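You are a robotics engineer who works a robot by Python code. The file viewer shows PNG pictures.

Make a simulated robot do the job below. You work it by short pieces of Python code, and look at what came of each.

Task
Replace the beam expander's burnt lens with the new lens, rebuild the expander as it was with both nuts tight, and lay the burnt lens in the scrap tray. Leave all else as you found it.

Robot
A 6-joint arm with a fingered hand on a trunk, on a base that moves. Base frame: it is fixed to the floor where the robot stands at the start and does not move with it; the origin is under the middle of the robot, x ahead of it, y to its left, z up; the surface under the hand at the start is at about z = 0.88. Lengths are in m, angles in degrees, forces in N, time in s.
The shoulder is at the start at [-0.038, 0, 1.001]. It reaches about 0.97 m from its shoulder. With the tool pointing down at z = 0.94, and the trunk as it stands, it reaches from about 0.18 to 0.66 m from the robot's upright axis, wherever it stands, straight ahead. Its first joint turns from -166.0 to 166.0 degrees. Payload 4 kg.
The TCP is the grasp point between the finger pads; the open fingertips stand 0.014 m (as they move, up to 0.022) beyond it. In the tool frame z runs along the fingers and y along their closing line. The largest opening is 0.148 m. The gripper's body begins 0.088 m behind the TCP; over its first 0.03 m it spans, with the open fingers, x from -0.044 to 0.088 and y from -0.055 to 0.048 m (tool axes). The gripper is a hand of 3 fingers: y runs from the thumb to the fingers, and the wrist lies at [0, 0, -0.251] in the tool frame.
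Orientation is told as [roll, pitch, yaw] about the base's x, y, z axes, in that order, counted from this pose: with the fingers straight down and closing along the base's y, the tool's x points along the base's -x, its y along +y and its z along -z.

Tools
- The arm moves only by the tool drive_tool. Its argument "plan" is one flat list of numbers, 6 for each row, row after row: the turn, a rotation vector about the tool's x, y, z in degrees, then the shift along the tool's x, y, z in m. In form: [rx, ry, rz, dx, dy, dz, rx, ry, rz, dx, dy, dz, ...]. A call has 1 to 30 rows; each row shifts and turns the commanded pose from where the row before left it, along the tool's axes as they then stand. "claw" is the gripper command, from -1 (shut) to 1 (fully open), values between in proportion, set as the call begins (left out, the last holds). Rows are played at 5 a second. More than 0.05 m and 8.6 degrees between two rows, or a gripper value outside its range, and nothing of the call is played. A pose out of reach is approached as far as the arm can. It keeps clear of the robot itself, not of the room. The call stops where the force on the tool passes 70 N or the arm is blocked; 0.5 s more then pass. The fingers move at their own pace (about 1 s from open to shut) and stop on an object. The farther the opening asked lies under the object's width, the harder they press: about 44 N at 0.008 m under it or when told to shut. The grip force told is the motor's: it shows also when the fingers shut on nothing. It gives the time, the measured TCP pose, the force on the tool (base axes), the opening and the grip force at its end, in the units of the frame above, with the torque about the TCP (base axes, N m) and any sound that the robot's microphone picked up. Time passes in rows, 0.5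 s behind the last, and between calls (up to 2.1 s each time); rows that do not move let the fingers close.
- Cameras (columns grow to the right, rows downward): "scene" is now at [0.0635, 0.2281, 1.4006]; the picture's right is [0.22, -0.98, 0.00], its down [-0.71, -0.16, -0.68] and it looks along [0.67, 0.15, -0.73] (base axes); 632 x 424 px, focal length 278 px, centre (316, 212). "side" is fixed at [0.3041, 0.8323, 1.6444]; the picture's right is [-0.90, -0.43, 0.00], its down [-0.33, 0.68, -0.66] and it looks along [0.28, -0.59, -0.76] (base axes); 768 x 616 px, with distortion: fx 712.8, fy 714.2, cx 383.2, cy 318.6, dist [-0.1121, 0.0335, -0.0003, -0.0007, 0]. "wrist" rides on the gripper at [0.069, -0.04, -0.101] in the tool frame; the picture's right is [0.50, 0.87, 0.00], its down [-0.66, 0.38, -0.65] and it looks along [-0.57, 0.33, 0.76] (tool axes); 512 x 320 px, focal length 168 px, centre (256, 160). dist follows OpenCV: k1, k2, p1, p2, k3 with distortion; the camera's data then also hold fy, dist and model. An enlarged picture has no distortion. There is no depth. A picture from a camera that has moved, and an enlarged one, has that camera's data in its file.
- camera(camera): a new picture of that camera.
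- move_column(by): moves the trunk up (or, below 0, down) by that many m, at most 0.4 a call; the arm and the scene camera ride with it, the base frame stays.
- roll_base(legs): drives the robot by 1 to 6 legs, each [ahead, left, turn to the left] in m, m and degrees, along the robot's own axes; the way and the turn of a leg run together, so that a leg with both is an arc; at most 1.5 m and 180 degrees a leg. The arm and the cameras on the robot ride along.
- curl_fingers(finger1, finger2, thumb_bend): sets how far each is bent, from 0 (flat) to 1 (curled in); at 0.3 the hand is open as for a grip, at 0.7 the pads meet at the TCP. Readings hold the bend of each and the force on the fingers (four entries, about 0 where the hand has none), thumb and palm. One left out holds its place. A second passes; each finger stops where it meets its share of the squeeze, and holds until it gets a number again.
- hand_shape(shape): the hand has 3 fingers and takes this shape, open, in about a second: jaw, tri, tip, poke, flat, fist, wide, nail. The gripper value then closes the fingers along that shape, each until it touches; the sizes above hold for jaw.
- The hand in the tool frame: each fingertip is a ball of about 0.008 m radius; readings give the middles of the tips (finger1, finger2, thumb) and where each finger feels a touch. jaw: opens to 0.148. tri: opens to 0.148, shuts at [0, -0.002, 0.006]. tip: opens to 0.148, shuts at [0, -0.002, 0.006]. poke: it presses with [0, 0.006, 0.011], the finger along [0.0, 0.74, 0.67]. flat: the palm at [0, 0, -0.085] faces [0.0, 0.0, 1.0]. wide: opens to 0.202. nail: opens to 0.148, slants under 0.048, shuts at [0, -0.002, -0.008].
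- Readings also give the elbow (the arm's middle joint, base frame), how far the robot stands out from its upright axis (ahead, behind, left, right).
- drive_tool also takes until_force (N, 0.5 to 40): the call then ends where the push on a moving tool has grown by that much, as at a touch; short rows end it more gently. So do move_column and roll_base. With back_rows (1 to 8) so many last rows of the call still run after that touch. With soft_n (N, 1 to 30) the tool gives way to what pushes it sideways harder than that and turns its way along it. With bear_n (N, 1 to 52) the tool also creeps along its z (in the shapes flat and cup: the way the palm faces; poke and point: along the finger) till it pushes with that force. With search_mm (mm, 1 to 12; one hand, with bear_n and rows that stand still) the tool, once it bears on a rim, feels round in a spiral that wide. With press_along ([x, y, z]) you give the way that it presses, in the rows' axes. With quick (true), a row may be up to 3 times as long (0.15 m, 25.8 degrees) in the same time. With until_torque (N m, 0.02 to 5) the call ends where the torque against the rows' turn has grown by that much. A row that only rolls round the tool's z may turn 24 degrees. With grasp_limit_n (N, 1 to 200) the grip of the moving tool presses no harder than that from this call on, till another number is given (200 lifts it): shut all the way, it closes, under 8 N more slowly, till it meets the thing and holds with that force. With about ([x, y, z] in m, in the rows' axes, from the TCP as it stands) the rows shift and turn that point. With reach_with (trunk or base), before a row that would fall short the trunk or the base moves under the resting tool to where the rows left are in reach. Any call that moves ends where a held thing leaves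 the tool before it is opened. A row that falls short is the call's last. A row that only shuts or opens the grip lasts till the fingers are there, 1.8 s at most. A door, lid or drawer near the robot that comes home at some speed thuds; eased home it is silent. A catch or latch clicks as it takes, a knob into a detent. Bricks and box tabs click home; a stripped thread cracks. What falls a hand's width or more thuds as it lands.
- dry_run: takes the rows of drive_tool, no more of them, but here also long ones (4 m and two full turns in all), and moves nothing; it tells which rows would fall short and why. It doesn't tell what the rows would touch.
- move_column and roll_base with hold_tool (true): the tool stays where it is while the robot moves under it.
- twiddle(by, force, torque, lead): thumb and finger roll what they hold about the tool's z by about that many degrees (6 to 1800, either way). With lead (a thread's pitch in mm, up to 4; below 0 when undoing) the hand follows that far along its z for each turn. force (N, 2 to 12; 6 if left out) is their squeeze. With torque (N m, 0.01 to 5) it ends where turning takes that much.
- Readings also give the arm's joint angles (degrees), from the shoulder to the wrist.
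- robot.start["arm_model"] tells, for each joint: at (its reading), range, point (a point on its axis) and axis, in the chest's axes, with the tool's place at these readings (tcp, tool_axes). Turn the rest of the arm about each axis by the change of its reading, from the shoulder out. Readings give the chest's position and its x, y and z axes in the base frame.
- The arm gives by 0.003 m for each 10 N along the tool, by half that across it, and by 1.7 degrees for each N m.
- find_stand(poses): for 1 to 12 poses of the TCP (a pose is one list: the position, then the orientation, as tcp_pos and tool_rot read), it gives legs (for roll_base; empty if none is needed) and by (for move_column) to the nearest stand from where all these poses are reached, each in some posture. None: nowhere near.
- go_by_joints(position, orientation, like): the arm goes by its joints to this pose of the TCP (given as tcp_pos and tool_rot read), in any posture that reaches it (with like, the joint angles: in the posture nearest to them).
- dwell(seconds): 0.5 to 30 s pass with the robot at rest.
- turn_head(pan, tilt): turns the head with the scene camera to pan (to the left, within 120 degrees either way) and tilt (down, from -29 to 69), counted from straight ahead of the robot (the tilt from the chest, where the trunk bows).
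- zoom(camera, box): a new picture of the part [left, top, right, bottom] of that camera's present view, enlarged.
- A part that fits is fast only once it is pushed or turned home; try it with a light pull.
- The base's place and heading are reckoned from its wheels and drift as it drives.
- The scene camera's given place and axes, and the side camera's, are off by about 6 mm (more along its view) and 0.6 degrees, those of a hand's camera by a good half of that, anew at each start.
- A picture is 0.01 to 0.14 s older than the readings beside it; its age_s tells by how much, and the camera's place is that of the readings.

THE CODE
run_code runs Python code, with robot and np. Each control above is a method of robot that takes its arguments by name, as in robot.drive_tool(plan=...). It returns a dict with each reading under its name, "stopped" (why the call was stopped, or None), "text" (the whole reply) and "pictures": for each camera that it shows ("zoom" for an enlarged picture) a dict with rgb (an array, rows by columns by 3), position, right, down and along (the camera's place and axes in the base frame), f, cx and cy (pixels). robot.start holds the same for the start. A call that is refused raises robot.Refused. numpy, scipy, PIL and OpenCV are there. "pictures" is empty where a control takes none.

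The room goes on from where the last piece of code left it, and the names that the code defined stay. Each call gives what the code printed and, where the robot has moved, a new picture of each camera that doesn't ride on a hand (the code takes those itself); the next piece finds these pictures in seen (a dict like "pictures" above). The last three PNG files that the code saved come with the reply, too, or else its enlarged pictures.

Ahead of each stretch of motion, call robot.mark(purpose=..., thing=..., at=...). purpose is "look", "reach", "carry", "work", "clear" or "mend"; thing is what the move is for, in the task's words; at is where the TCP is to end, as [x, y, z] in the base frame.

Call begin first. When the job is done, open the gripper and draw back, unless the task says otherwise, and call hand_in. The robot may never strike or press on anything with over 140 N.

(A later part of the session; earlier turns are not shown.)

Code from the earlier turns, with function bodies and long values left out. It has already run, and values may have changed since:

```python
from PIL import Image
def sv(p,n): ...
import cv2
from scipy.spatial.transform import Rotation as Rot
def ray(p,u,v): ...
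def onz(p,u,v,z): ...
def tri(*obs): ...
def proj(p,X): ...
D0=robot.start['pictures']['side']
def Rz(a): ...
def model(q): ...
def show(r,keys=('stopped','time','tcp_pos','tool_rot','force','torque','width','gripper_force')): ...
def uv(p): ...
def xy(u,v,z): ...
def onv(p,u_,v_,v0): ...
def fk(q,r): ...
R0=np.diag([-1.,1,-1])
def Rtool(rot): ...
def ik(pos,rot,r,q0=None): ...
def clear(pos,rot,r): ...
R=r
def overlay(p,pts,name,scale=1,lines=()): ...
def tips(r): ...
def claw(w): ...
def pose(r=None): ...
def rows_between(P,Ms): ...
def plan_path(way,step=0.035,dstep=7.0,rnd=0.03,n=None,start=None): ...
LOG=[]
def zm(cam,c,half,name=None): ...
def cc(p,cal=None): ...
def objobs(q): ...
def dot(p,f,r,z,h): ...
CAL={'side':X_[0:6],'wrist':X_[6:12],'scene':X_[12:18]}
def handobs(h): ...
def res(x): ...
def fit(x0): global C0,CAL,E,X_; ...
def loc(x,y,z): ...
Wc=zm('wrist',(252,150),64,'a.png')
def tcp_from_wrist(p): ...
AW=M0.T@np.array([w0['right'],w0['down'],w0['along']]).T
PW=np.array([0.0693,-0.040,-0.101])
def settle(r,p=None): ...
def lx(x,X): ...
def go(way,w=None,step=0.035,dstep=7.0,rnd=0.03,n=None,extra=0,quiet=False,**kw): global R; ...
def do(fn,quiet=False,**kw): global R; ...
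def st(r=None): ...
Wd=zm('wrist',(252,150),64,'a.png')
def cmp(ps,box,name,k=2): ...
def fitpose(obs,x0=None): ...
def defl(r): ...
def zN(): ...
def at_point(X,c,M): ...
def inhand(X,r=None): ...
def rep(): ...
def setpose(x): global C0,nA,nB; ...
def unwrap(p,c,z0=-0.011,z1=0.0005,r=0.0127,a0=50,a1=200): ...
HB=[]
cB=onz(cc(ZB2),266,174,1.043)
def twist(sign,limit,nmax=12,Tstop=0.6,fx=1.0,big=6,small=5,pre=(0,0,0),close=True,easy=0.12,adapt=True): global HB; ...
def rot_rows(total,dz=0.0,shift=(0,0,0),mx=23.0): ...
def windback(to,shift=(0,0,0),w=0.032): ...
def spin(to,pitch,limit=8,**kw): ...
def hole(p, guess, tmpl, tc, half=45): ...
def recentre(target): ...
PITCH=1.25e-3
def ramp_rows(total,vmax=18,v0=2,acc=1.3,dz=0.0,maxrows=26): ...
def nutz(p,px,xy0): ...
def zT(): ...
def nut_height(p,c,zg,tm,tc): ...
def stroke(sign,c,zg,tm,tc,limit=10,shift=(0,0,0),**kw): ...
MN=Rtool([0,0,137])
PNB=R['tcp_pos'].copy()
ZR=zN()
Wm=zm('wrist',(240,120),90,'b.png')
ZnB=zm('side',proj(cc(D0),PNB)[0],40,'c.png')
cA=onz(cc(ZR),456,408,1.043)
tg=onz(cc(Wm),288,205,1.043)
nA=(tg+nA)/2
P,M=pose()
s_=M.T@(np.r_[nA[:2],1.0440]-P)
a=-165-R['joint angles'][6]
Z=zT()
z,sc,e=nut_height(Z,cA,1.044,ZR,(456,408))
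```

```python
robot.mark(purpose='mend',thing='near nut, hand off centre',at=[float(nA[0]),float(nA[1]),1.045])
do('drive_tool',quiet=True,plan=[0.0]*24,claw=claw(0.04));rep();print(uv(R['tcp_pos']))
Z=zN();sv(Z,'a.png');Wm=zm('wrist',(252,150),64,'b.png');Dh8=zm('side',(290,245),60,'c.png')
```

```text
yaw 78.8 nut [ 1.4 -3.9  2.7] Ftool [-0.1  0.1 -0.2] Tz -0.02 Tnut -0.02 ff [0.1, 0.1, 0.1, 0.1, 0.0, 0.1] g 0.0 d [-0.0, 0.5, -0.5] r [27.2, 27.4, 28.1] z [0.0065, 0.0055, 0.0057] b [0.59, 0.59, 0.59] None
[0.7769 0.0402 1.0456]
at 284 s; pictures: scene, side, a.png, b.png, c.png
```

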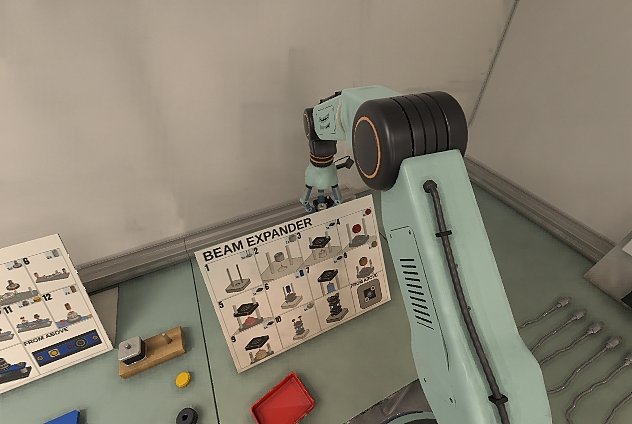

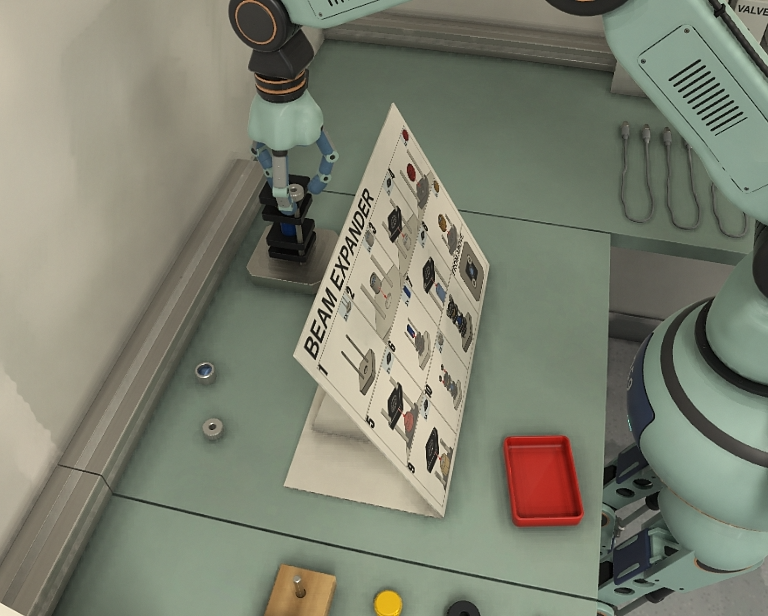

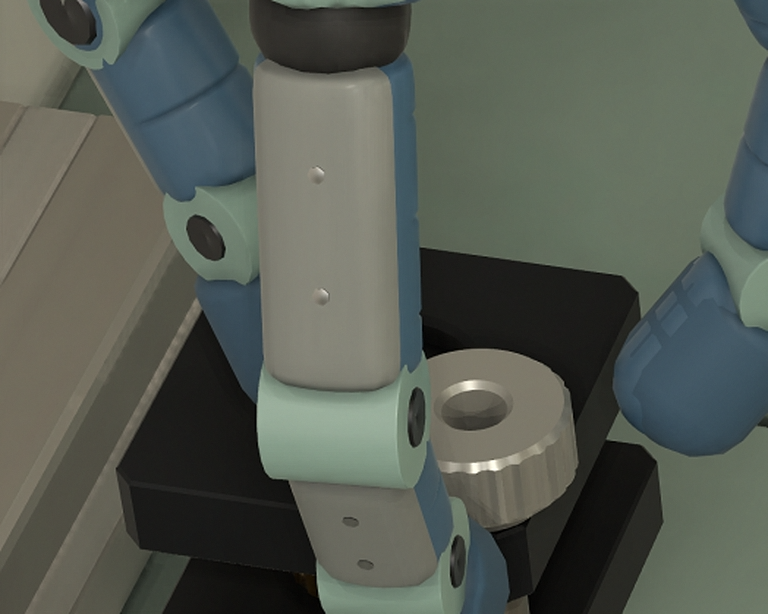

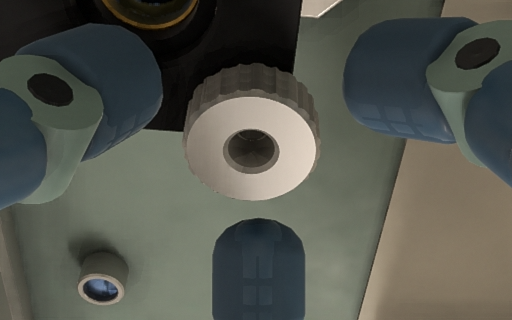

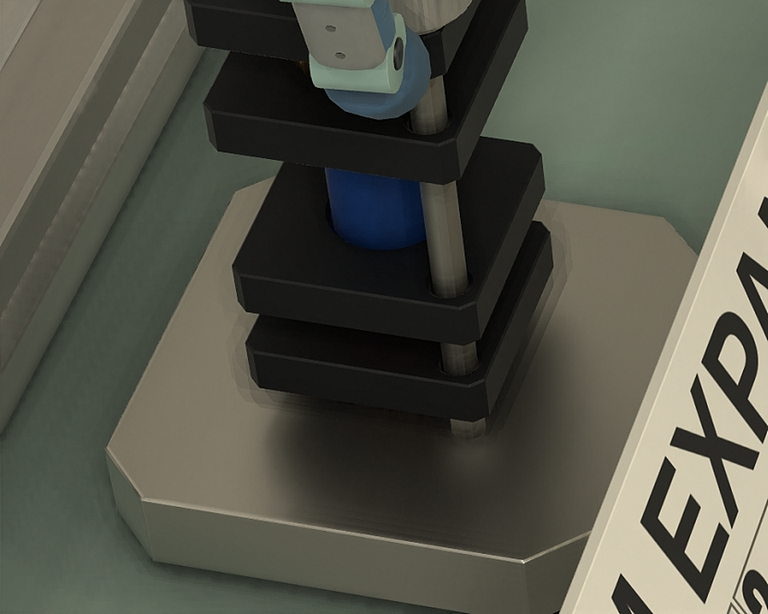

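```python
xs=fitpose([(Dh8,(143,497),'(B-cb,B,hb)'),(Dh8,(524,562),'(-B+cb,B,hb)'),(Dh8,(107,449),'(B,B-cb,hb)'),(Dh8,(665,217),'(-B+cb,-B,hb)'),(Dh8,(236,191),'(B,-B+cb,hb)'),(Z,(473,405),'(-a,a,zn+0.001)')])
setpose(xs)
print(uv(tri((cc(Z),473,405),(cc(Wm),251,150))[0]),tri((cc(Z),473,405),(cc(Wm),251,150))[1])
CMD=[pose()[0].copy(),pose()[1].copy()]
def do(fn,quiet=False,free=None,**kw):
    global R
    R=settle(getattr(robot,fn)(**kw));LOG.append(R);P,M=pose()
    if fn=='drive_tool' and not R['stopped'] and not any(k in kw for k in ('bear_n','soft_n','search_mm','about')):
        for row in np.array(kw['plan']).reshape(-1,6):
            CMD[0]=CMD[0]+CMD[1]@row[3:];CMD[1]=CMD[1]@Rot.from_rotvec(np.radians(row[:3])).as_matrix()
        if free is None: free=np.linalg.norm(R['force'])<2.2 and max(R['finger forces'])<0.6
        if free:
            CMD[0]=CMD[0]+0.3*(P-CMD[0]);CMD[1]=Rot.from_rotvec(0.3*Rot.from_matrix(M@CMD[1].T).as_rotvec()).as_matrix()@CMD[1]
    elif fn in('drive_tool','twiddle','move_column','roll_base'):
        CMD[0]=P.copy();CMD[1]=M.copy()
    if not quiet: st()
    return R
def go(way,w=None,step=0.035,dstep=7.0,rnd=0.03,n=None,extra=0,pre=0,quiet=False,free=None,**kw):
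    PP,MM=plan_path(way,step,dstep,rnd,n,start=(CMD[0],CMD[1]))
    plan=[0.0]*6*pre+rows_between(PP,MM)+[0.0]*6*extra
    if w is not None: kw['claw']=claw(w)
    return do('drive_tool',quiet=quiet,free=free,plan=plan,**kw)
def vert(M):
    y=np.degrees(np.arctan2(-M[0,1],M[1,1]));return Rtool([0,0,y])
def windback(to,target,w=0.033):
    a=to-R['joint angles'][6];n=int(np.ceil(abs(a)/23))+1
    wt=np.ones(n);wt[0]=wt[-1]=0.5;c=np.r_[0,np.cumsum(wt)/wt.sum()]
    P0,M0=CMD;Mv=vert(M0);rv=Rot.from_matrix(Mv@M0.T).as_rotvec()
    PP=[P0+(np.array(target)-P0)*min(1,2*k) for k in c];MM=[Rot.from_rotvec(rv*k).as_matrix()@M0@Rz(a*k) for k in c]
    do('drive_tool',quiet=True,plan=[0.0]*12+rows_between(PP,MM),claw=claw(w))
def stroke(sign,c,z0,tm,tc,limit=10,**kw):
    windback(-sign*165,np.r_[c[:2],z0+0.0008])
    a=sign*165-R['joint angles'][6]
    do('drive_tool',quiet=True,plan=[0.0]*24+ramp_rows(a,vmax=22,v0=4,acc=1.4,dz=PITCH*a/360),claw=claw(0.012),grasp_limit_n=limit,**kw);rep()
    Z=zT();z,sc,e=nut_height(Z,CS,z0-sign*0.00115,tm,tc);print('   nut top',round(z,4),sc,e.round(0),'tcp',uv(R['tcp_pos']),'cmd',uv(CMD[0]));return z,Z
cA=onz(cc(Z),473,405,1.044);CS=cA;NUT=nA=np.r_[(nA[:2]+onz(cc(Wm),251,150,1.044)[:2])/2,1.044];print(uv(cA),uv(nA));ZA2=Z
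robot.mark(purpose='work',thing='near nut',at=[float(nA[0]),float(nA[1]),1.048])
zA=1.044
z,Z=stroke(-1,nA,zA,ZR,(456,408));zA=z;sv(Z,'a.png')
```

```text
pose [0.7985 0.0153 0.8831] 13.315428110095242 res [-0.1  1.6 -1.6 -0.3 -0.  -1.3 -1.2  1.   0.4  1.   1.4 -1.1]
nuts [0.7776 0.036  1.043 ] [ 0.8194 -0.0054  1.043 ]
[0.7773 0.0373 1.0431] [0.0001, 0.0001]
[0.7768 0.0383 1.044 ] [0.7775 0.0363 1.044 ]
yaw 78.5 nut [-1.9 -0.   3.1] Ftool [-4.5  2.4 -2.3] Tz -0.04 Tnut -0.04 ff [4.9, 10.7, 0.0, 0.0, 1.4, 0.0] g 10.1 d [-1.9, 3.8, 0.1] r [15.8, 23.1, 14.3] z [0.0037, 0.006, 0.0022] b [0.67, 0.62, 0.64] None
   nut top 1.0433 0.91 [24.  9.] tcp [0.7767 0.0346 1.0471] cmd [0.7772 0.0344 1.046 ]
at 294 s; pictures: scene, side, a.png
```

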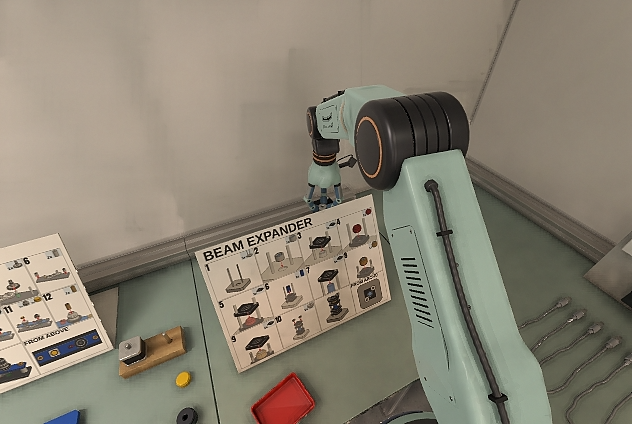

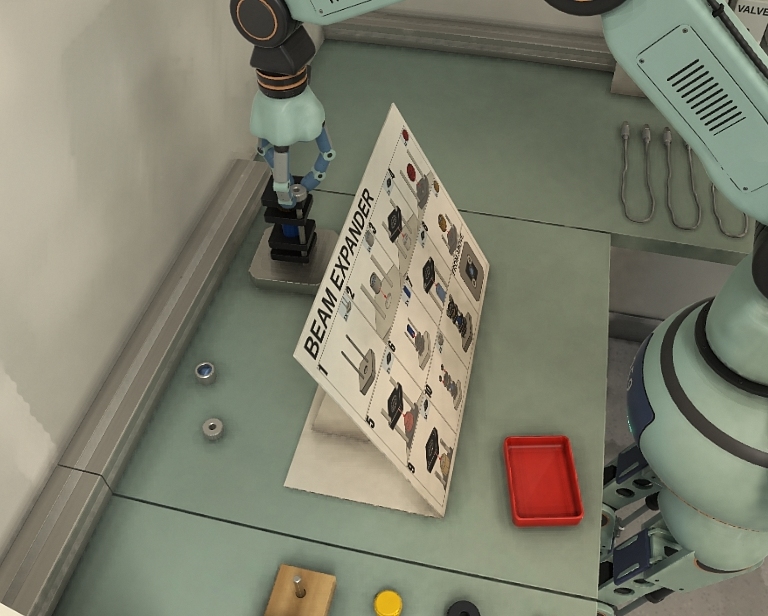

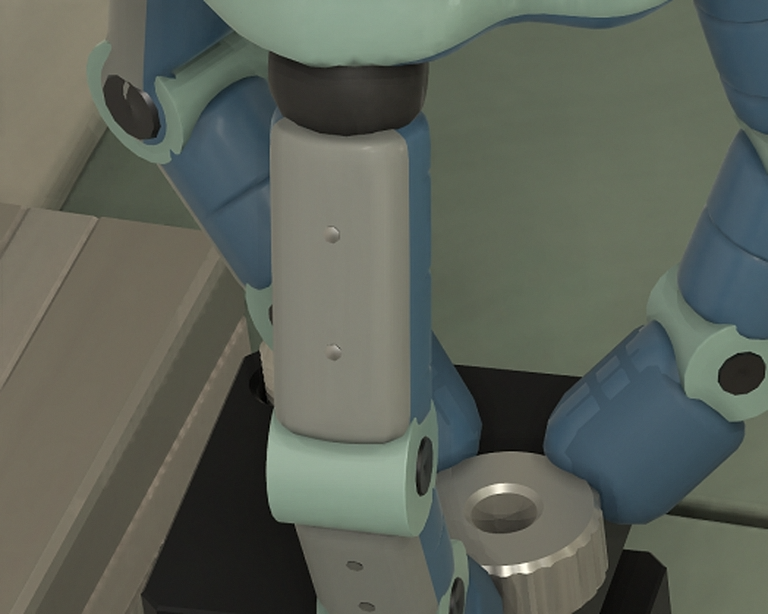

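```python
for r in LOG[-2:]: st(r)
Image.fromarray(LOG[-2]['W']['rgb'][60:220,140:370]).resize((920,640),Image.LANCZOS).save('a.png')
Wm0=zm('wrist',(252,150),64)
do('drive_tool',quiet=True,plan=[0.0]*24,claw=claw(0.04));rep();print(uv(R['tcp_pos']))
Z=zN();Wm=zm('wrist',(252,150),64);Dh9=zm('side',(290,245),60)
Image.fromarray(np.hstack([Wm0['rgb'],Wm['rgb']])).save('b.png');Image.fromarray(np.hstack([Z['rgb'],Dh9['rgb']])).save('c.png')
```

```text
stop None | t 288.6 | uvz [0.7766 0.0299 1.0449] rot [  0.3   0.1 108.6] F [-0.9, 0.2, -0.6] T [-0.02, -0.01, 0.01] w 0.0347 g 0.1 ff [0.1, 0.5, 0.0, 0.1, 0.0, 0.1] bend [0.61, 0.61, 0.61] tips [[0.0222, 0.0122, 0.0065], [-0.0207, 0.0131, 0.0063], [0.0009, -0.0248, 0.0061]] J [9.7, 39.3, 0.0, 72.6, 0.6, 64.3, 164.5] chest [0.1428 0.1319 1.1684]
   > touch: [-, [-0.0168, 0.0076, 0.0068], -]
stop None | t 293.9 | uvz [0.7767 0.0346 1.0471] rot [ 0.1  0.  78.5] F [-1.4, 4.9, 2.3] T [0.08, 0.01, -0.04] w 0.0268 g 10.1 ff [4.9, 10.7, 0.0, 0.0, 1.4, 0.0] bend [0.67, 0.62, 0.64] tips [[0.0145, 0.0062, 0.0037], [-0.0216, 0.0081, 0.006], [0.0001, -0.0143, 0.0022]] J [9.6, 39.0, 0.0, 72.8, 0.7, 64.3, -165.2] chest [0.1441 0.1323 1.1681]
   > touch: [[0.0088, 0.0052, 0.0037], [-0.017, 0.0062, 0.0058], [-0.0011, -0.0076, 0.0041]]
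yaw 78.4 nut [-4.3  1.8  3.8] Ftool [-0.9  0.7  0.1] Tz 0.01 Tnut 0.01 ff [0.0, 0.0, 0.0, 0.0, 0.1, 0.1] g 0.0 d [0.4, -0.9, -0.1] r [27.6, 26.8, 27.1] z [0.0051, 0.0064, 0.0046] b [0.6, 0.59, 0.59] None
[0.7774 0.0316 1.0478]
at 296 s; pictures: scene, side, a.png, b.png, c.png
```

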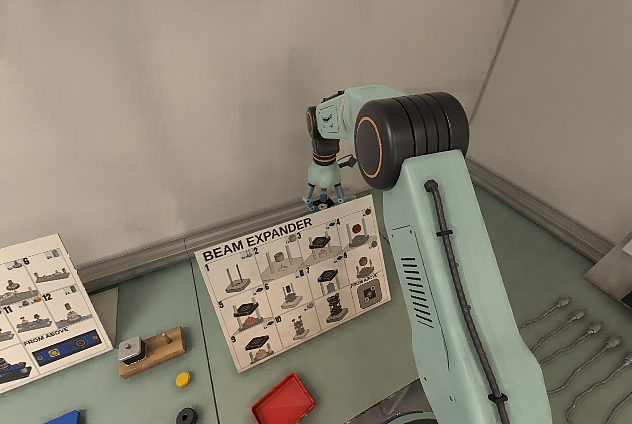

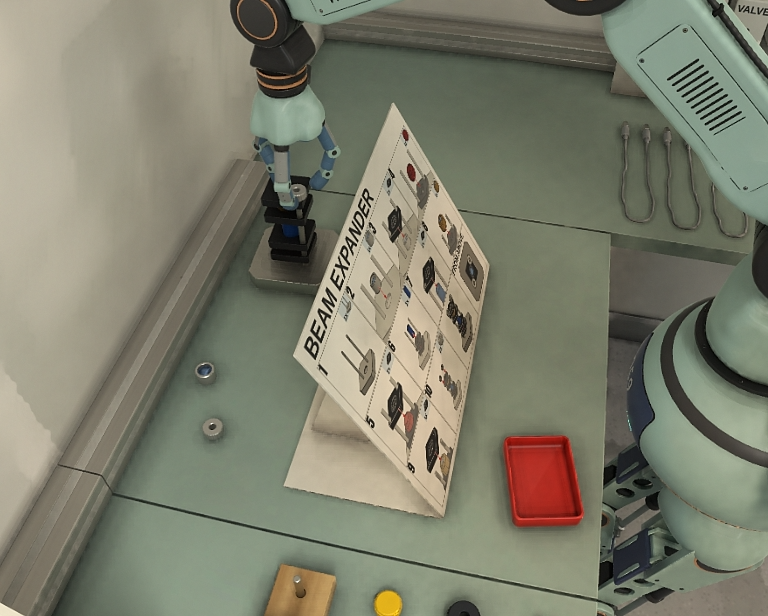

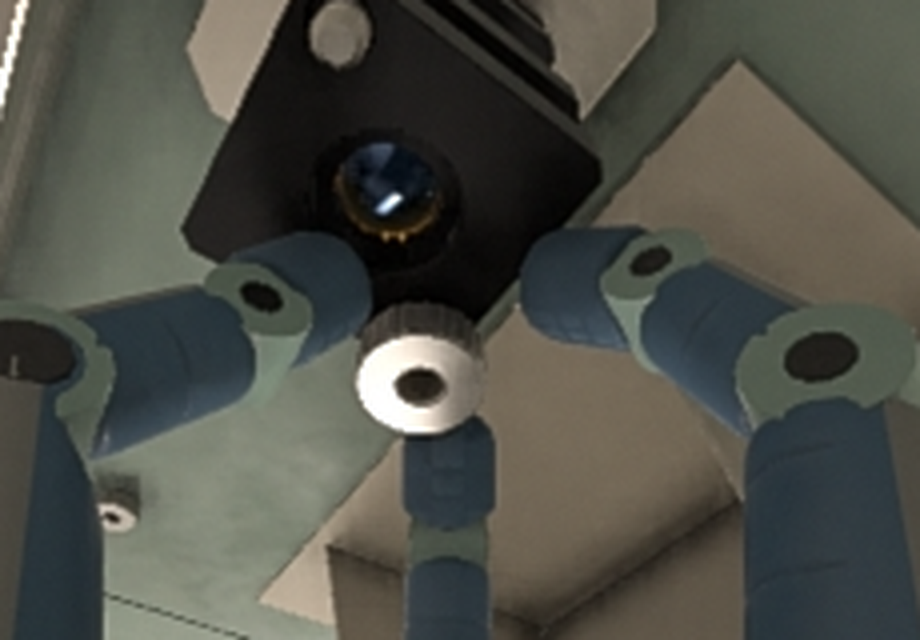

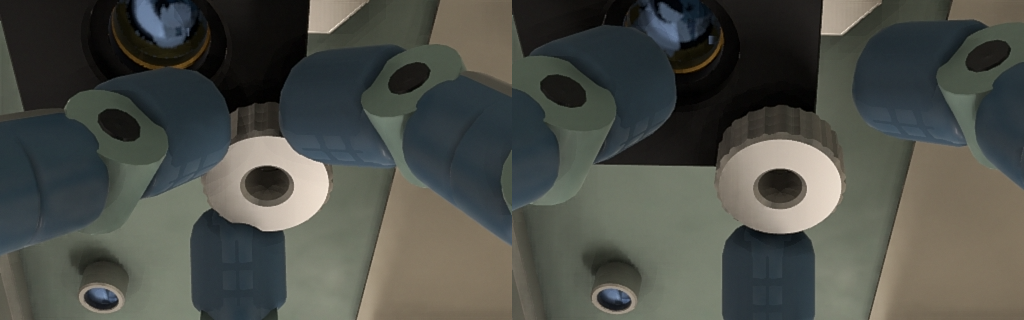

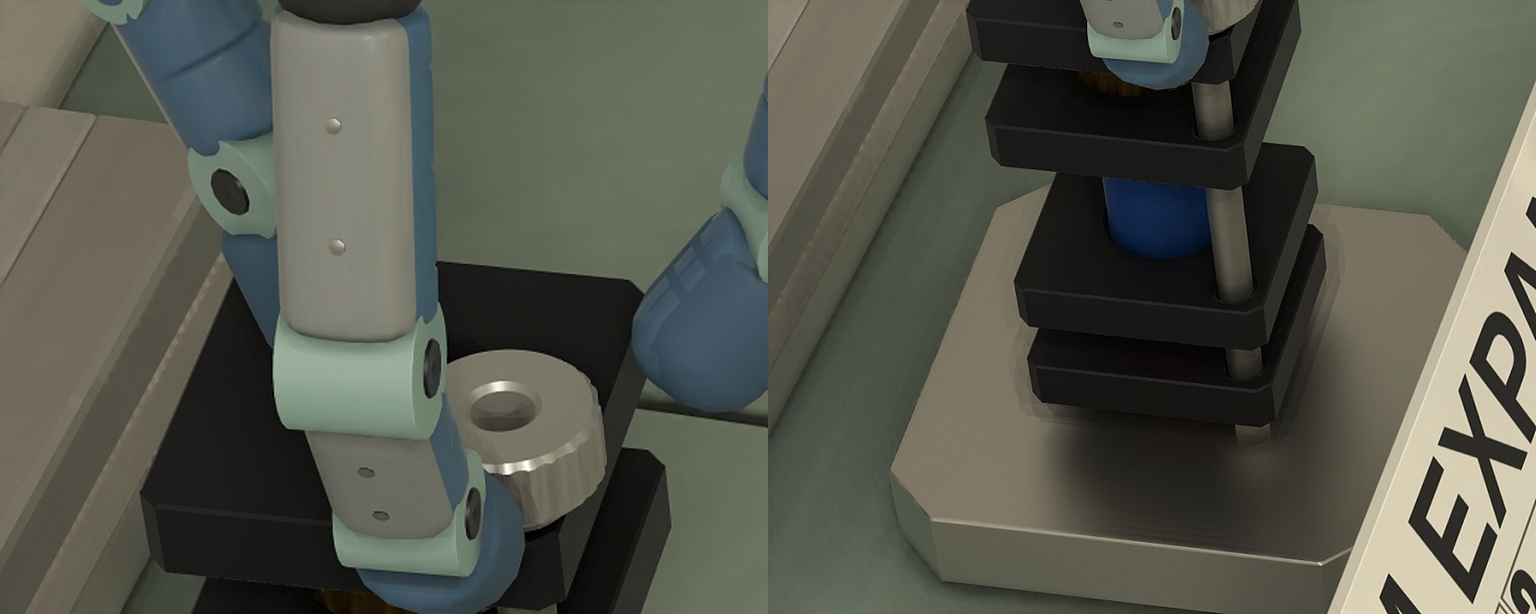

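```python
for r in LOG[-32:]:
    p,M,_,_=fk(r['joint angles'],r)
    print(r['time'],'yaw',round(r['tool_rot'][2]),'cam',(uv(r['tcp_pos'])*1000).round(1),'raw',(uv(r['raw_pos'])*1000).round(1),'fk',(uv(p)*1000).round(1),'F',r['force'],'J',r['joint angles'],'chest',(uv(r['chest position'])*1000).round(1),round(np.degrees(np.arctan2(r['chest axes'][0][1],r['chest axes'][0][0])),2),r['chest axes'][1][2])
```

```text
201.7 yaw 106 cam [ 820.8   -5.3 1045.8] raw [ 821.8   -6.2 1045. ] fk [ 821.8   -6.4 1045.8] F [-1.2, 0.3, 1.0] J [12.2, 48.6, 0.0, 54.6, 0.7, 72.7, 165.1] chest [ 144.3  131.4 1168.6] 13.05 0.0
206.7 yaw 76 cam [ 819.8   -5.9 1046.1] raw [ 819.8   -6.1 1046.5] fk [ 820.6   -5.7 1046.6] F [-2.6, 1.2, -0.6] J [12.2, 48.5, 0.0, 54.7, 0.8, 72.9, -165.2] chest [ 144.2  131.5 1168.7] 13.04 -0.0001
211.2 yaw 105 cam [ 821.6   -6.5 1047.6] raw [ 820.    -8.  1047.6] fk [ 822.    -7.3 1047.6] F [1.4, 0.2, -0.1] J [12.2, 48.3, 0.0, 54.9, 0.5, 72.4, 165.4] chest [ 144.4  131.4 1168.7] 13.05 0.0
216.2 yaw 76 cam [ 820.8   -5.4 1048.4] raw [ 820.7   -6.7 1048. ] fk [ 821.    -6.  1047.7] F [-3.1, 0.2, -1.6] J [12.1, 48.5, 0.0, 54.5, 0.5, 73.0, -165.1] chest [ 144.   131.5 1168.6] 13.04 -0.0001
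220.5 yaw 106 cam [ 822.4   -5.5 1049.6] raw [ 819.4   -6.9 1050.6] fk [ 821.6   -6.4 1049.4] F [0.9, 1.2, 0.9] J [12.2, 48.2, 0.0, 54.8, 0.7, 72.7, 165.0] chest [ 144.4  131.4 1168.7] 13.05 0.0
225.8 yaw 76 cam [ 820.3   -5.4 1050.5] raw [ 819.4   -8.  1049.2] fk [ 820.3   -6.9 1050.3] F [-2.8, 0.1, 0.4] J [12.3, 48.3, 0.0, 54.5, 0.8, 73.2, -165.5] chest [ 143.9  131.5 1168.7] 13.04 -0.0001
230.1 yaw 105 cam [ 820.9   -7.  1049.6] raw [ 821.6   -7.1 1050. ] fk [ 821.4   -7.9 1050.1] F [0.0, -0.4, 0.7] J [12.4, 48.4, 0.0, 54.3, 0.9, 73.2, 165.4] chest [ 144.3  131.3 1168.7] 13.05 0.0001
235.5 yaw 76 cam [ 820.4   -6.2 1051.8] raw [ 818.8   -6.5 1053.1] fk [ 821.    -7.  1052.2] F [-1.9, -1.1, 1.5] J [12.3, 48.3, 0.0, 54.2, 0.8, 73.4, -165.2] chest [ 143.8  131.4 1168.7] 13.05 -0.0001
240.0 yaw 105 cam [ 821.7   -6.6 1051.8] raw [ 820.1   -7.8 1051.9] fk [ 821.8   -7.2 1051.7] F [0.7, -0.7, 0.9] J [12.3, 48.3, 0.0, 54.2, 0.8, 73.3, 165.3] chest [ 144.2  131.3 1168.6] 13.05 0.0
245.1 yaw 76 cam [ 821.5   -3.9 1055.4] raw [ 819.7   -4.7 1054.7] fk [ 820.7   -5.8 1055.7] F [-1.9, 2.4, 4.7] J [12.2, 47.9, 0.0, 54.4, 0.7, 73.4, -165.3] chest [ 143.6  131.8 1168.7] 13.05 -0.0003
250.7 yaw 105 cam [ 819.9   -6.  1051.8] raw [ 821.7   -6.9 1052. ] fk [ 821.3   -6.3 1050.6] F [-0.2, -0.9, -0.8] J [12.2, 48.3, 0.0, 54.4, 0.7, 73.2, 165.4] chest [ 144.3  131.4 1168.7] 13.05 0.0
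251.4 yaw 105 cam [ 823.3   -4.2 1049.2] raw [ 821.2   -4.5 1049.6] fk [ 822.1   -5.3 1048.8] F [0.3, -0.7, -0.7] J [12.1, 48.4, 0.0, 54.5, 0.7, 72.9, 165.4] chest [ 144.3  131.4 1168.7] 13.05 0.0
253.0 yaw 105 cam [ 823.2   -4.4 1049. ] raw [ 821.1   -4.6 1049.4] fk [ 822.1   -5.3 1048.9] F [-0.2, 0.5, -0.1] J [12.1, 48.4, 0.0, 54.5, 0.7, 72.9, 165.4] chest [ 144.3  131.4 1168.7] 13.05 0.0
254.3 yaw 137 cam [ 822.4   -5.2 1053.2] raw [ 822.    -4.7 1053. ] fk [ 822.1   -5.3 1051.7] F [-1.1, 0.2, -0.4] J [12.1, 48.2, 0.0, 54.4, 0.7, 73.1, 133.6] chest [ 144.3  131.4 1168.7] 13.05 0.0
258.1 yaw 137 cam [802.8 329.9 912.3] raw [803.4 329.9 914. ] fk [804.1 328.9 912.3] F [-0.9, 0.3, -0.1] J [-17.4, 57.5, 0.0, 60.1, -1.5, 58.7, 163.9] chest [ 144.4  131.4 1168.7] 13.05 0.0
260.2 yaw 137 cam [806.  328.5 895.9] raw [805.6 328.4 896.7] fk [805.6 329.1 895.7] F [-0.2, 0.8, 0.6] J [-17.3, 58.9, 0.0, 60.2, -1.4, 56.7, 164.2] chest [ 144.1  131.3 1168.7] 13.05 0.0001
261.5 yaw 137 cam [806.2 328.5 895.6] raw [805.7 328.5 896.4] fk [805.8 328.8 895.6] F [0.3, 0.0, -0.7] J [-17.3, 58.9, 0.0, 60.2, -1.5, 56.7, 164.2] chest [ 144.3  131.4 1168.7] 13.05 0.0
265.1 yaw 137 cam [ 778.3   38.1 1062.6] raw [ 777.6   38.  1062.4] fk [ 778.6   37.9 1061.3] F [-1.0, 0.1, 1.0] J [9.1, 38.1, 0.0, 71.8, 0.9, 65.8, 136.7] chest [ 144.3  131.4 1168.7] 13.05 0.0
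266.2 yaw 125 cam [ 779.    36.9 1042.5] raw [ 779.1   37.7 1042.3] fk [ 779.5   37.1 1042.4] F [0.6, -0.5, 0.5] J [9.0, 39.5, 0.0, 72.5, 0.5, 63.9, 148.9] chest [ 144.3  131.5 1168.7] 13.05 -0.0001
268.2 yaw 125 cam [ 777.3   37.7 1043.5] raw [ 778.8   36.  1042.6] fk [ 778.    38.  1042.4] F [0.0, -0.3, 0.0] J [9.0, 39.5, 0.0, 72.6, 0.6, 63.8, 148.8] chest [ 143.   132.  1169.5] 13.05 0.0001
268.9 yaw 131 cam [ 779.5   37.3 1042.6] raw [ 779.    36.  1042.8] fk [ 778.3   38.1 1043. ] F [-2.2, -0.6, -0.9] J [9.0, 39.5, 0.0, 72.5, 0.6, 63.9, 142.7] chest [ 143.1  132.1 1169.6] 13.05 0.0001
269.6 yaw 137 cam [ 779.4   38.8 1042.6] raw [ 779.    35.9 1042.7] fk [ 778.2   38.1 1042.9] F [0.2, -0.7, -2.9] J [9.0, 39.5, 0.0, 72.5, 0.6, 64.0, 137.0] chest [ 143.5  132.  1169.6] 13.05 0.0001
270.4 yaw 143 cam [ 779.1   37.9 1041.4] raw [ 779.3   36.2 1042.6] fk [ 778.8   37.7 1042.6] F [0.6, -2.1, -0.2] J [9.0, 39.7, 0.0, 72.2, 0.6, 64.1, 131.3] chest [ 142.9  131.9 1169.5] 13.04 0.0002
271.1 yaw 148 cam [ 779.1   37.  1043. ] raw [ 780.2   37.  1042.8] fk [ 779.4   38.6 1043. ] F [1.8, -0.7, 0.5] J [8.9, 39.6, 0.0, 72.3, 0.5, 64.0, 125.5] chest [ 143.5  132.  1169.6] 13.05 0.0001
271.8 yaw 155 cam [ 778.6   40.6 1042.3] raw [ 777.9   41.  1041.9] fk [ 777.7   40.1 1042.2] F [-5.0, 4.4, -0.2] J [8.8, 39.7, 0.0, 72.3, 0.4, 64.2, 119.2] chest [ 142.7  132.6 1169.5] 13.06 -0.0004
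274.9 yaw 155 cam [ 783.9   40.7 1043.3] raw [ 782.8   40.2 1042.7] fk [ 782.2   41.7 1044.2] F [7.6, 1.9, 4.5] J [8.6, 39.7, 0.0, 71.9, 0.5, 64.0, 119.0] chest [ 143.5  132.3 1169.6] 13.05 -0.0001
276.2 yaw 155 cam [ 775.9   36.5 1045.9] raw [ 776.3   36.4 1044.7] fk [ 775.2   36.2 1045.8] F [-0.6, 2.1, -0.2] J [9.2, 39.0, 0.0, 73.0, 0.5, 64.0, 118.6] chest [ 142.8  132.4 1169.6] 13.05 -0.0002
280.7 yaw 79 cam [ 776.2   39.7 1046.7] raw [ 775.8   39.4 1047.3] fk [ 774.8   38.4 1045.8] F [0.9, 9.7, 0.9] J [9.1, 38.7, 0.0, 73.4, 0.8, 63.6, -165.2] chest [ 142.2  132.4 1168.7] 13.04 -0.0009
284.1 yaw 79 cam [ 776.9   40.2 1045.6] raw [ 775.6   41.3 1044.3] fk [ 775.7   41.2 1044.9] F [-0.5, 0.0, -0.1] J [8.8, 38.7, 0.0, 73.5, 0.8, 63.5, -164.8] chest [ 142.8  131.9 1168.4] 13.05 0.0
288.6 yaw 109 cam [ 776.6   29.9 1044.9] raw [ 775.9   32.2 1044.6] fk [ 775.    30.8 1043.7] F [-0.9, 0.2, -0.6] J [9.7, 39.3, 0.0, 72.6, 0.6, 64.3, 164.5] chest [ 142.8  131.9 1168.4] 13.05 -0.0001
293.9 yaw 78 cam [ 776.7   34.6 1047.1] raw [ 776.2   33.2 1046.8] fk [ 776.    32.6 1045.6] F [-1.4, 4.9, 2.3] J [9.6, 39.0, 0.0, 72.8, 0.7, 64.3, -165.2] chest [ 144.1  132.3 1168.1] 13.05 -0.0007
295.9 yaw 78 cam [ 777.4   31.6 1047.8] raw [ 776.7   32.5 1048.5] fk [ 776.5   32.1 1046.4] F [0.8, -0.5, 0.5] J [9.6, 39.0, 0.0, 72.7, 0.7, 64.3, -165.2] chest [ 144.   131.8 1168.5] 13.05 0.0
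at 296 s; pictures: none, as the robot has not moved
```

```python
def settle(r,p=None):
    if p is None: p=robot.camera(camera='wrist')['pictures']['wrist']
    P,M=tcp_from_wrist(p);r['raw_pos']=np.array(r['tcp_pos']);r['raw_rot']=r['tool_rot'];r['cam_pos']=P;r['cam_M']=M
    Pf,Mf,_,_=fk(r['joint angles'],r);Pf=Pf+np.array([0.0002,0.0002,0.0004])
    r['tcp_pos']=(P+r['raw_pos']+Pf)/3
    Mm=Rot.from_matrix(np.array([M,Rtool(r['raw_rot'])])).mean().as_matrix()
    r['tool_rot']=Rot.from_matrix(Mm@R0).as_euler('xyz',degrees=True);p['cam']='wrist';p['R']=r;r['W']=p
    return r
def cc(p,cal=None):
    c=(CAL if cal is None else cal)[p['cam']]
    A=np.array([p['right'],p['down'],p['along']]).T;pos=np.array(p['position'])
    if p['cam']=='wrist' and p.get('R') is not None and 'cam_pos' in p['R']:
        P,M=pose(p['R']);A=M@AW;pos=P+M@PW
    q=dict(p);q['position']=pos+A@c[3:]
    A=A@Rot.from_rotvec(c[:3]).as_matrix();q['right'],q['down'],q['along']=A.T
    return q
def findhole(p,g,rad=60):
    im=cv2.GaussianBlur(p['rgb'].astype(np.float32).mean(2),(0,0),1.2)
    s=p['f']/671
    k=np.zeros((int(100*s)|1,int(110*s)|1),np.float32);cy,cx=np.array(k.shape)//2
    yy,xx=np.mgrid[:k.shape[0],:k.shape[1]];e=np.hypot((xx-cx)/1.0,(yy-cy)/0.82)/s
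    a=e<21;b=(e>30)&(e<52);k[a]=-1/a.sum();k[b]=1/b.sum()
    m=cv2.filter2D(np.log(im+20),-1,k);Y,X=np.mgrid[:m.shape[0],:m.shape[1]];m[np.hypot(X-g[0],Y-g[1])>rad]=-9
    y,x=np.unravel_index(m.argmax(),m.shape);return (x,y),round(float(m.max()),2)
print(findhole(Wm,(256,166)),findhole(Wc,(256,166)),findhole(Wd,(256,166)))
Dh9['cam']='side'
xs=fitpose([(Dh9,(163,518),'(B-cb,B,hb)'),(Dh9,(555,563),'(-B+cb,B,hb)'),(Dh9,(123,469),'(B,B-cb,hb)'),(Dh9,(661,215),'(-B+cb,-B,hb)'),(Dh9,(230,207),'(B,-B+cb,hb)')])
setpose(xs)
X,e=tri((cc(Z),503,405),(cc(Wm),267,187));print(uv(X),e)
CMD[0]=xy(0.7768,0.0321,1.0473);nA=X;NUT=nA;CS=X;zA=X[2]
windback(165,np.r_[nA[:2],zA+0.0003],w=0.036);rep();print(uv(R['tcp_pos']),uv(CMD[0]))
Wm=zm('wrist',(252,150),64,'b.png');h,sc=findhole(Wm,(256,166));print(h,sc,inhand(onz(cc(Wm),*h,zA)))
```

```text
((np.int64(268), np.int64(186)), 1.21) ((np.int64(249), np.int64(164)), 0.83) ((np.int64(249), np.int64(156)), 0.75)
pose [0.7945 0.0192 0.8852] 17.066697073080853 res [ 1.4  0.2 -1.4  0.2 -0.  -0.1  1.1 -0.6 -1.   0.2]
nuts [0.7723 0.0385 1.043 ] [ 0.8167 -0.0001  1.043 ]
[0.7734 0.0378 1.0443] [0.0006, 0.0006]
yaw 107.8 nut [-0.8  0.2 -1.5] Ftool [-0.6  0.8 -1.7] Tz 0.01 Tnut 0.01 ff [0.0, 0.0, 0.1, 0.0, 1.5, 0.0] g 0.0 d [0.1, 0.1, -0.1] r [25.5, 26.0, 26.0] z [0.006, 0.0059, 0.0058] b [0.6, 0.6, 0.6] None
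[0.7737 0.037  1.0428] [0.7734 0.0378 1.0446]
(np.int64(246), np.int64(181)) 1.17 [-0.0015 -0.0004 -0.0015]
at 300 s; pictures: scene, side, b.png
```

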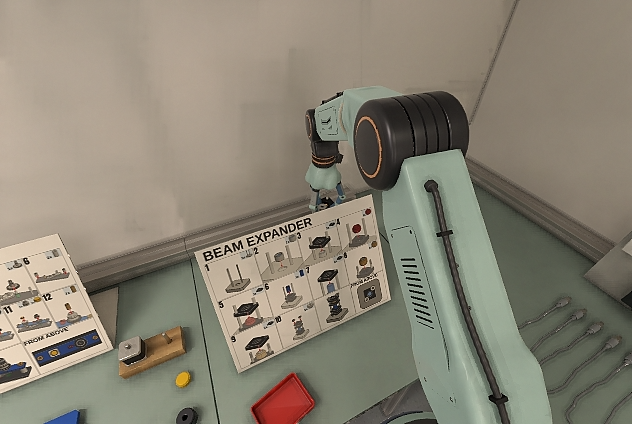

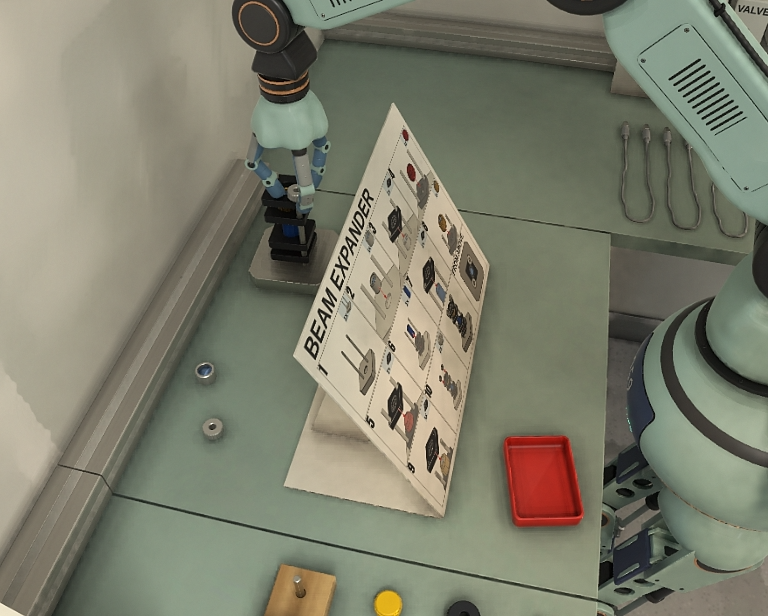

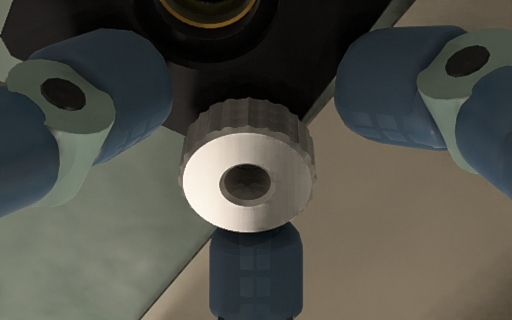

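```python
CMD[0]=R['tcp_pos']+[0,0,-0.0003]
def spin2(sign,pre=(0,0,0),limit=12,to=None,**kw):
    a=(sign*165 if to is None else to)-R['joint angles'][6]
    do('drive_tool',quiet=True,plan=[0,0,0,*[float(x) for x in pre]]+[0.0]*18+ramp_rows(a,vmax=20,v0=3,acc=1.35,dz=PITCH*a/360),claw=claw(0.012),grasp_limit_n=limit,**kw);rep()
def measure(z0):
    Z=zT();z,sc,e=nut_height(Z,CS,z0,TM[0],TM[1]);print('   nut top',round(z,4),sc,e.round(0),'tcp',uv(R['tcp_pos']),'cmd',uv(CMD[0]));return z,Z,e
TM=(ZR,(456,408));CS=onz(cc(Z),503,405,zA)
spin2(-1,pre=(-0.0012,-0.0004,-0.002))
z,Z,e=measure(zA+0.00115);sv(Z,'a.png');Wm=zm('wrist',(252,150),64,'b.png')
```

```text
yaw 78.8 nut [-0.1 -1.2  0.8] Ftool [0.  3.3 0.1] Tz -0.06 Tnut -0.06 ff [7.5, 8.7, 0.0, 0.1, 7.4, 0.0] g 11.8 d [0.3, 1.0, 0.7] r [17.7, 20.1, 18.3] z [0.0038, 0.0049, 0.0043] b [0.66, 0.64, 0.63] None
   nut top 1.0453 0.97 [-1.  1.] tcp [0.7723 0.0382 1.0451] cmd [0.774  0.0383 1.0456]
at 306 s; pictures: scene, side, a.png, b.png
```

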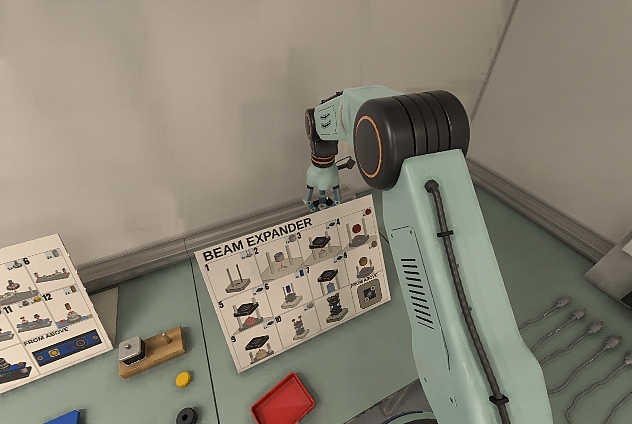

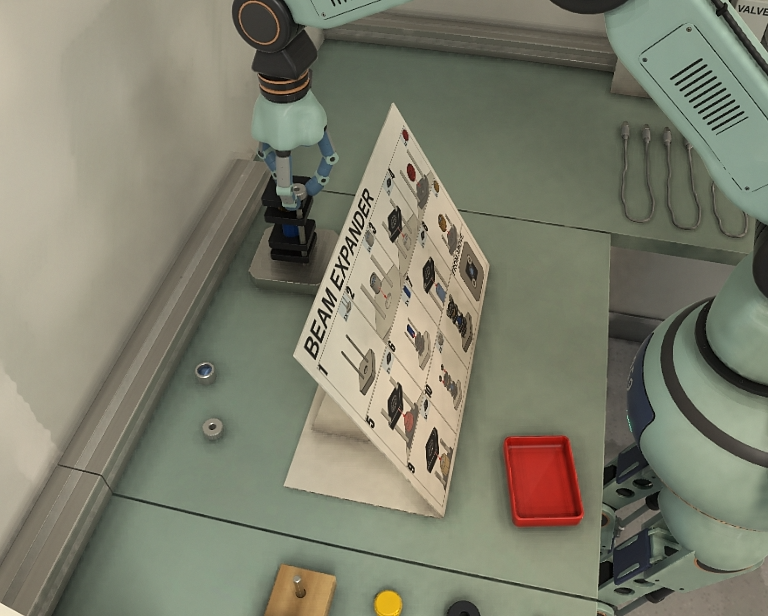

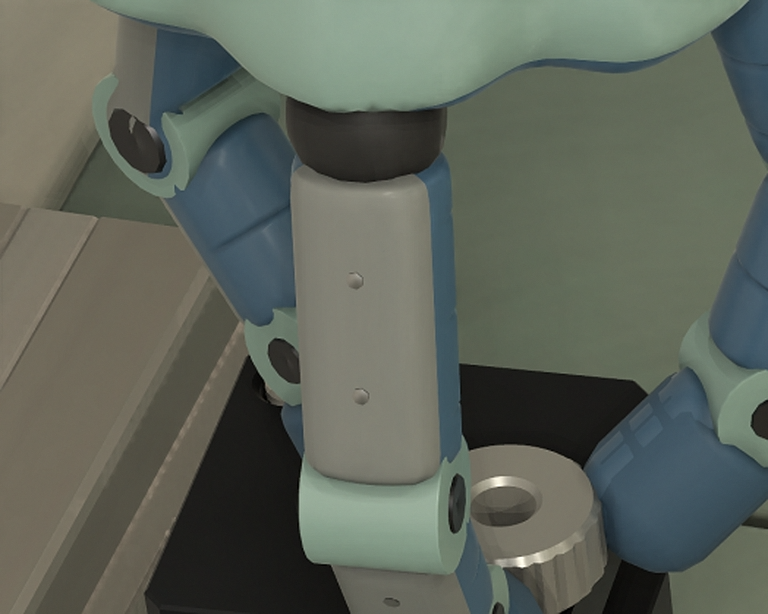

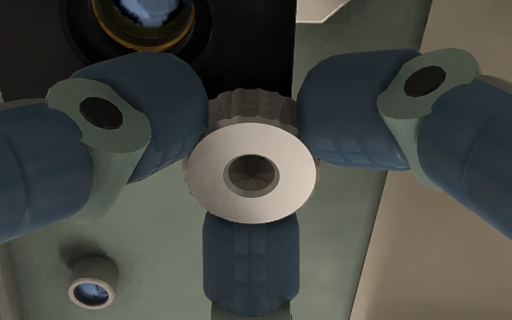

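```python
zA=z;nA=xy(0.7730,0.0382,zA);NUT=nA
def stroke(sign,c,z0,limit=10,**kw):
    windback(-sign*165,np.r_[c[:2],z0+0.0002],w=0.034)
    Wm=zm('wrist',(252,150),64);h,sc=findhole(Wm,(256,166),35);q=inhand(onz(cc(Wm),*h,z0))
    print('   before grip',h,sc,(q*1000).round(1),R['finger forces'])
    pre=np.r_[np.clip(0.5*q[:2],-0.0015,0.0015),np.clip(0.4*q[2],-0.001,0.001)] if sc>0.35 else (0,0,0)
    spin2(sign,pre=pre,limit=limit,**kw)
    return measure(z0-sign*0.00115)
for k in range(3):
    z,Z,e=stroke(-1,nA,zA);ok=abs(z-zA-0.00115)<0.0005 and abs(e[0])<5 and not R['stopped'];zA=z
    if not ok: break
sv(Z,'a.png')
if k==2 or zA>1.0478:
    do('drive_tool',quiet=True,plan=[0,0,0,0,0,-0.001]*4,until_force=3);rep();z,Z,e=measure(zA+0.004);sv(Z,'b.png')
```

```text
before grip (np.int64(245), np.int64(170)) 1.13 [-0.6 -1.1  0.3] [0.0, 0.0, 0.0, 0.0, 0.1, 0.0]
yaw 78.7 nut [-0.9 -0.8  1.3] Ftool [1.5 2.3 0.3] Tz -0.01 Tnut -0.01 ff [8.3, 7.8, 0.1, 0.1, 6.4, 0.0] g 9.9 d [-1.0, -0.3, -0.5] r [16.3, 19.2, 19.2] z [0.005, 0.005, 0.0051] b [0.66, 0.64, 0.63] None
   nut top 1.0465 0.83 [2. 0.] tcp [0.7719 0.0377 1.0466] cmd [0.7736 0.0385 1.0466]
   before grip (np.int64(245), np.int64(167)) 1.11 [-0.2 -1.3  0.6] [0.0, 0.0, 0.0, 0.0, 0.0, 0.1]
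yaw 78.6 nut [0.2 0.3 3.1] Ftool [-0.1  0.3  0.4] Tz -0.01 Tnut -0.01 ff [6.4, 8.8, 0.1, 0.0, 7.6, 0.0] g 6.8 d [1.0, -0.2, 0.2] r [17.6, 18.9, 17.6] z [0.0057, 0.0061, 0.0049] b [0.65, 0.64, 0.64] None
   nut top 1.0482 0.87 [-2. -3.] tcp [0.7734 0.0382 1.0485] cmd [0.7734 0.0382 1.0477]
yaw 78.7 nut [-0.8 -0.2  6.6] Ftool [-0.2 -0.5  0.9] Tz 0.01 Tnut 0.01 ff [4.7, 6.7, 0.0, 0.0, 5.6, 0.0] g 6.5 d [0.7, 0.1, -0.1] r [16.8, 19.3, 18.7] z [0.0054, 0.0052, 0.0062] b [0.66, 0.64, 0.63] None
   nut top 1.0513 0.82 [-4.  6.] tcp [0.7725 0.0375 1.052 ] cmd [0.7734 0.0382 1.0517]
at 328 s; pictures: scene, side, a.png, b.png
```

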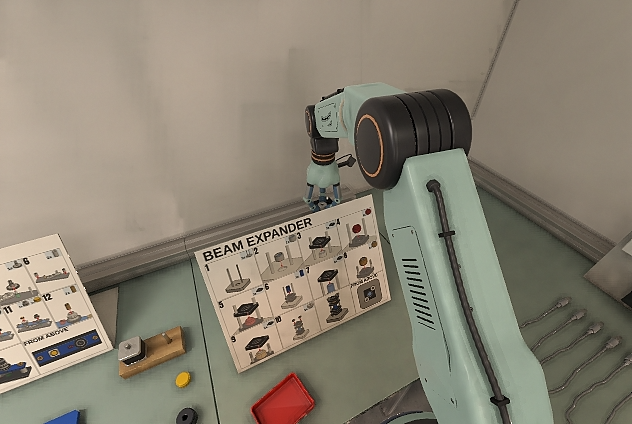

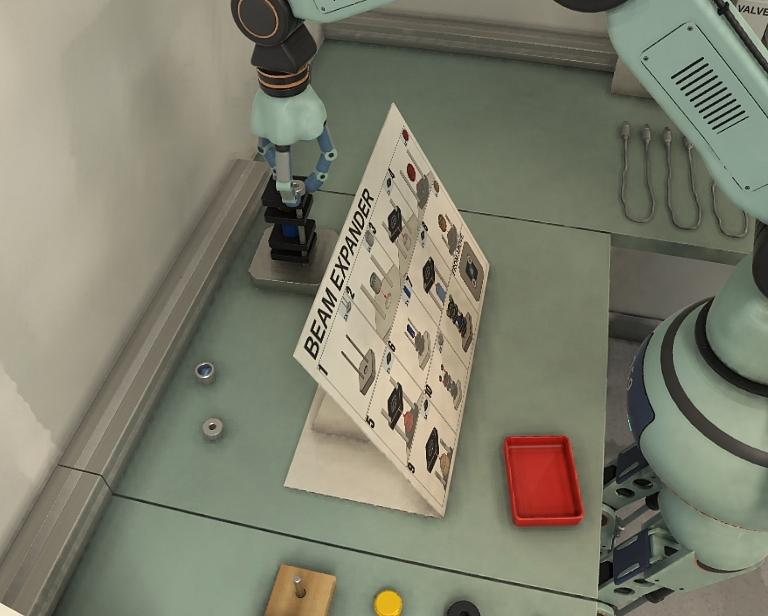

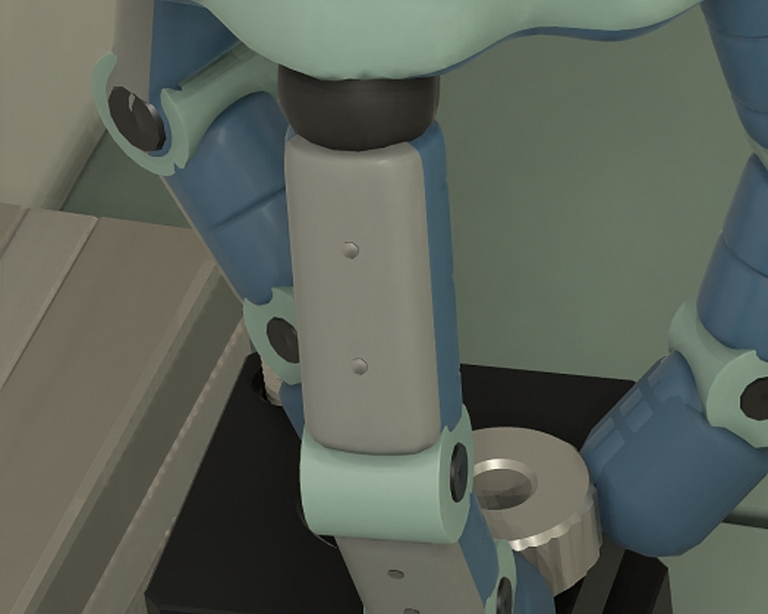

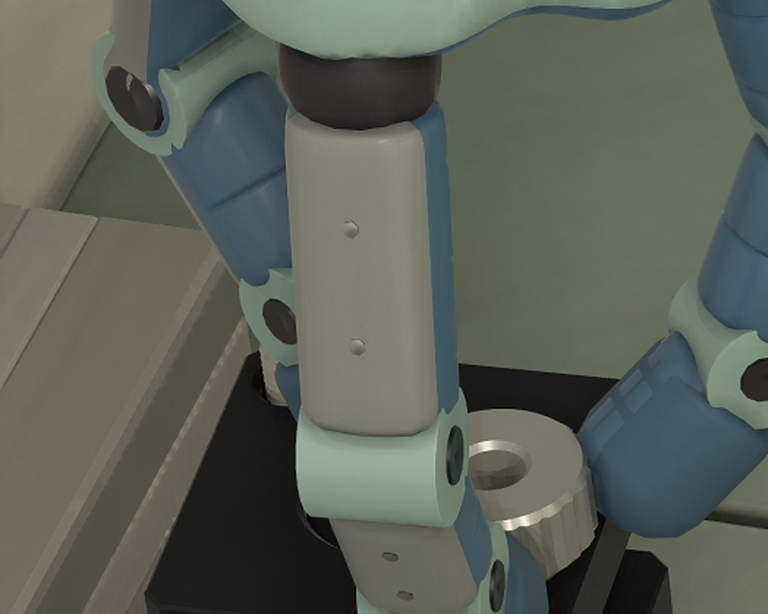

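```python
PNA=xy(0.80,0.39,0.0)
robot.mark(purpose='carry',thing='near nut',at=[float(PNA[0]),float(PNA[1]),0.896])
P=CMD[0].copy();Y=lambda a:Rtool([0,0,a])
go([(P+[0,0,0.02],Y(75)),(xy(0.79,0.17,1.075),Y(20)),(np.r_[PNA[:2],0.96],Y(-50)),(np.r_[PNA[:2],0.906],Y(-55))],step=0.035,dstep=7.5,rnd=0.02,quiet=True);print(uv(R['tcp_pos']),R['stopped'])
go([(np.r_[PNA[:2],0.892],Y(-55))],step=0.004,until_force=2.5)
PNA=R['tcp_pos'].copy()
robot.mark(purpose='clear',thing='near nut',at=[float(PNA[0]),float(PNA[1]),0.94])
do('drive_tool',quiet=True,plan=[0.0]*6,claw=claw(0.036))
WnA=zm('wrist',(252,150),64,'a.png')
```

```text
[0.7992 0.3893 0.9067] None
stop stopped in row 6: the force on the tool changed by as much as was asked; the commanded pose now lies on the row's line, as far along as the tool got | t 334.9 | uvz [0.7997 0.3898 0.8948] rot [ -0.1   0.2 -54.6] F [-0.3, 1.1, 1.4] T [-0.02, -0.02, 0.02] w 0.0242 g 8.3 ff [5.5, 6.9, 0.1, 0.1, 6.1, 0.0] bend [0.65, 0.64, 0.63] tips [[0.0142, 0.009, 0.0051], [-0.0168, 0.0096, 0.0052], [-0.0003, -0.0184, 0.0049]] J [-22.3, 62.3, 0.0, 53.5, -1.6, 60.5, 0.8] chest [0.1439 0.1317 1.1685]
   > touch: [[0.0101, 0.0057, 0.0047], [-0.012, 0.0073, 0.0044], [-0.001, -0.0133, 0.006]]
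   > stopped in row 6: the force on the tool changed by as much as was asked; the commanded pose now lies on the row's line, as far along as the tool got
at 336 s; pictures: scene, side, a.png
```

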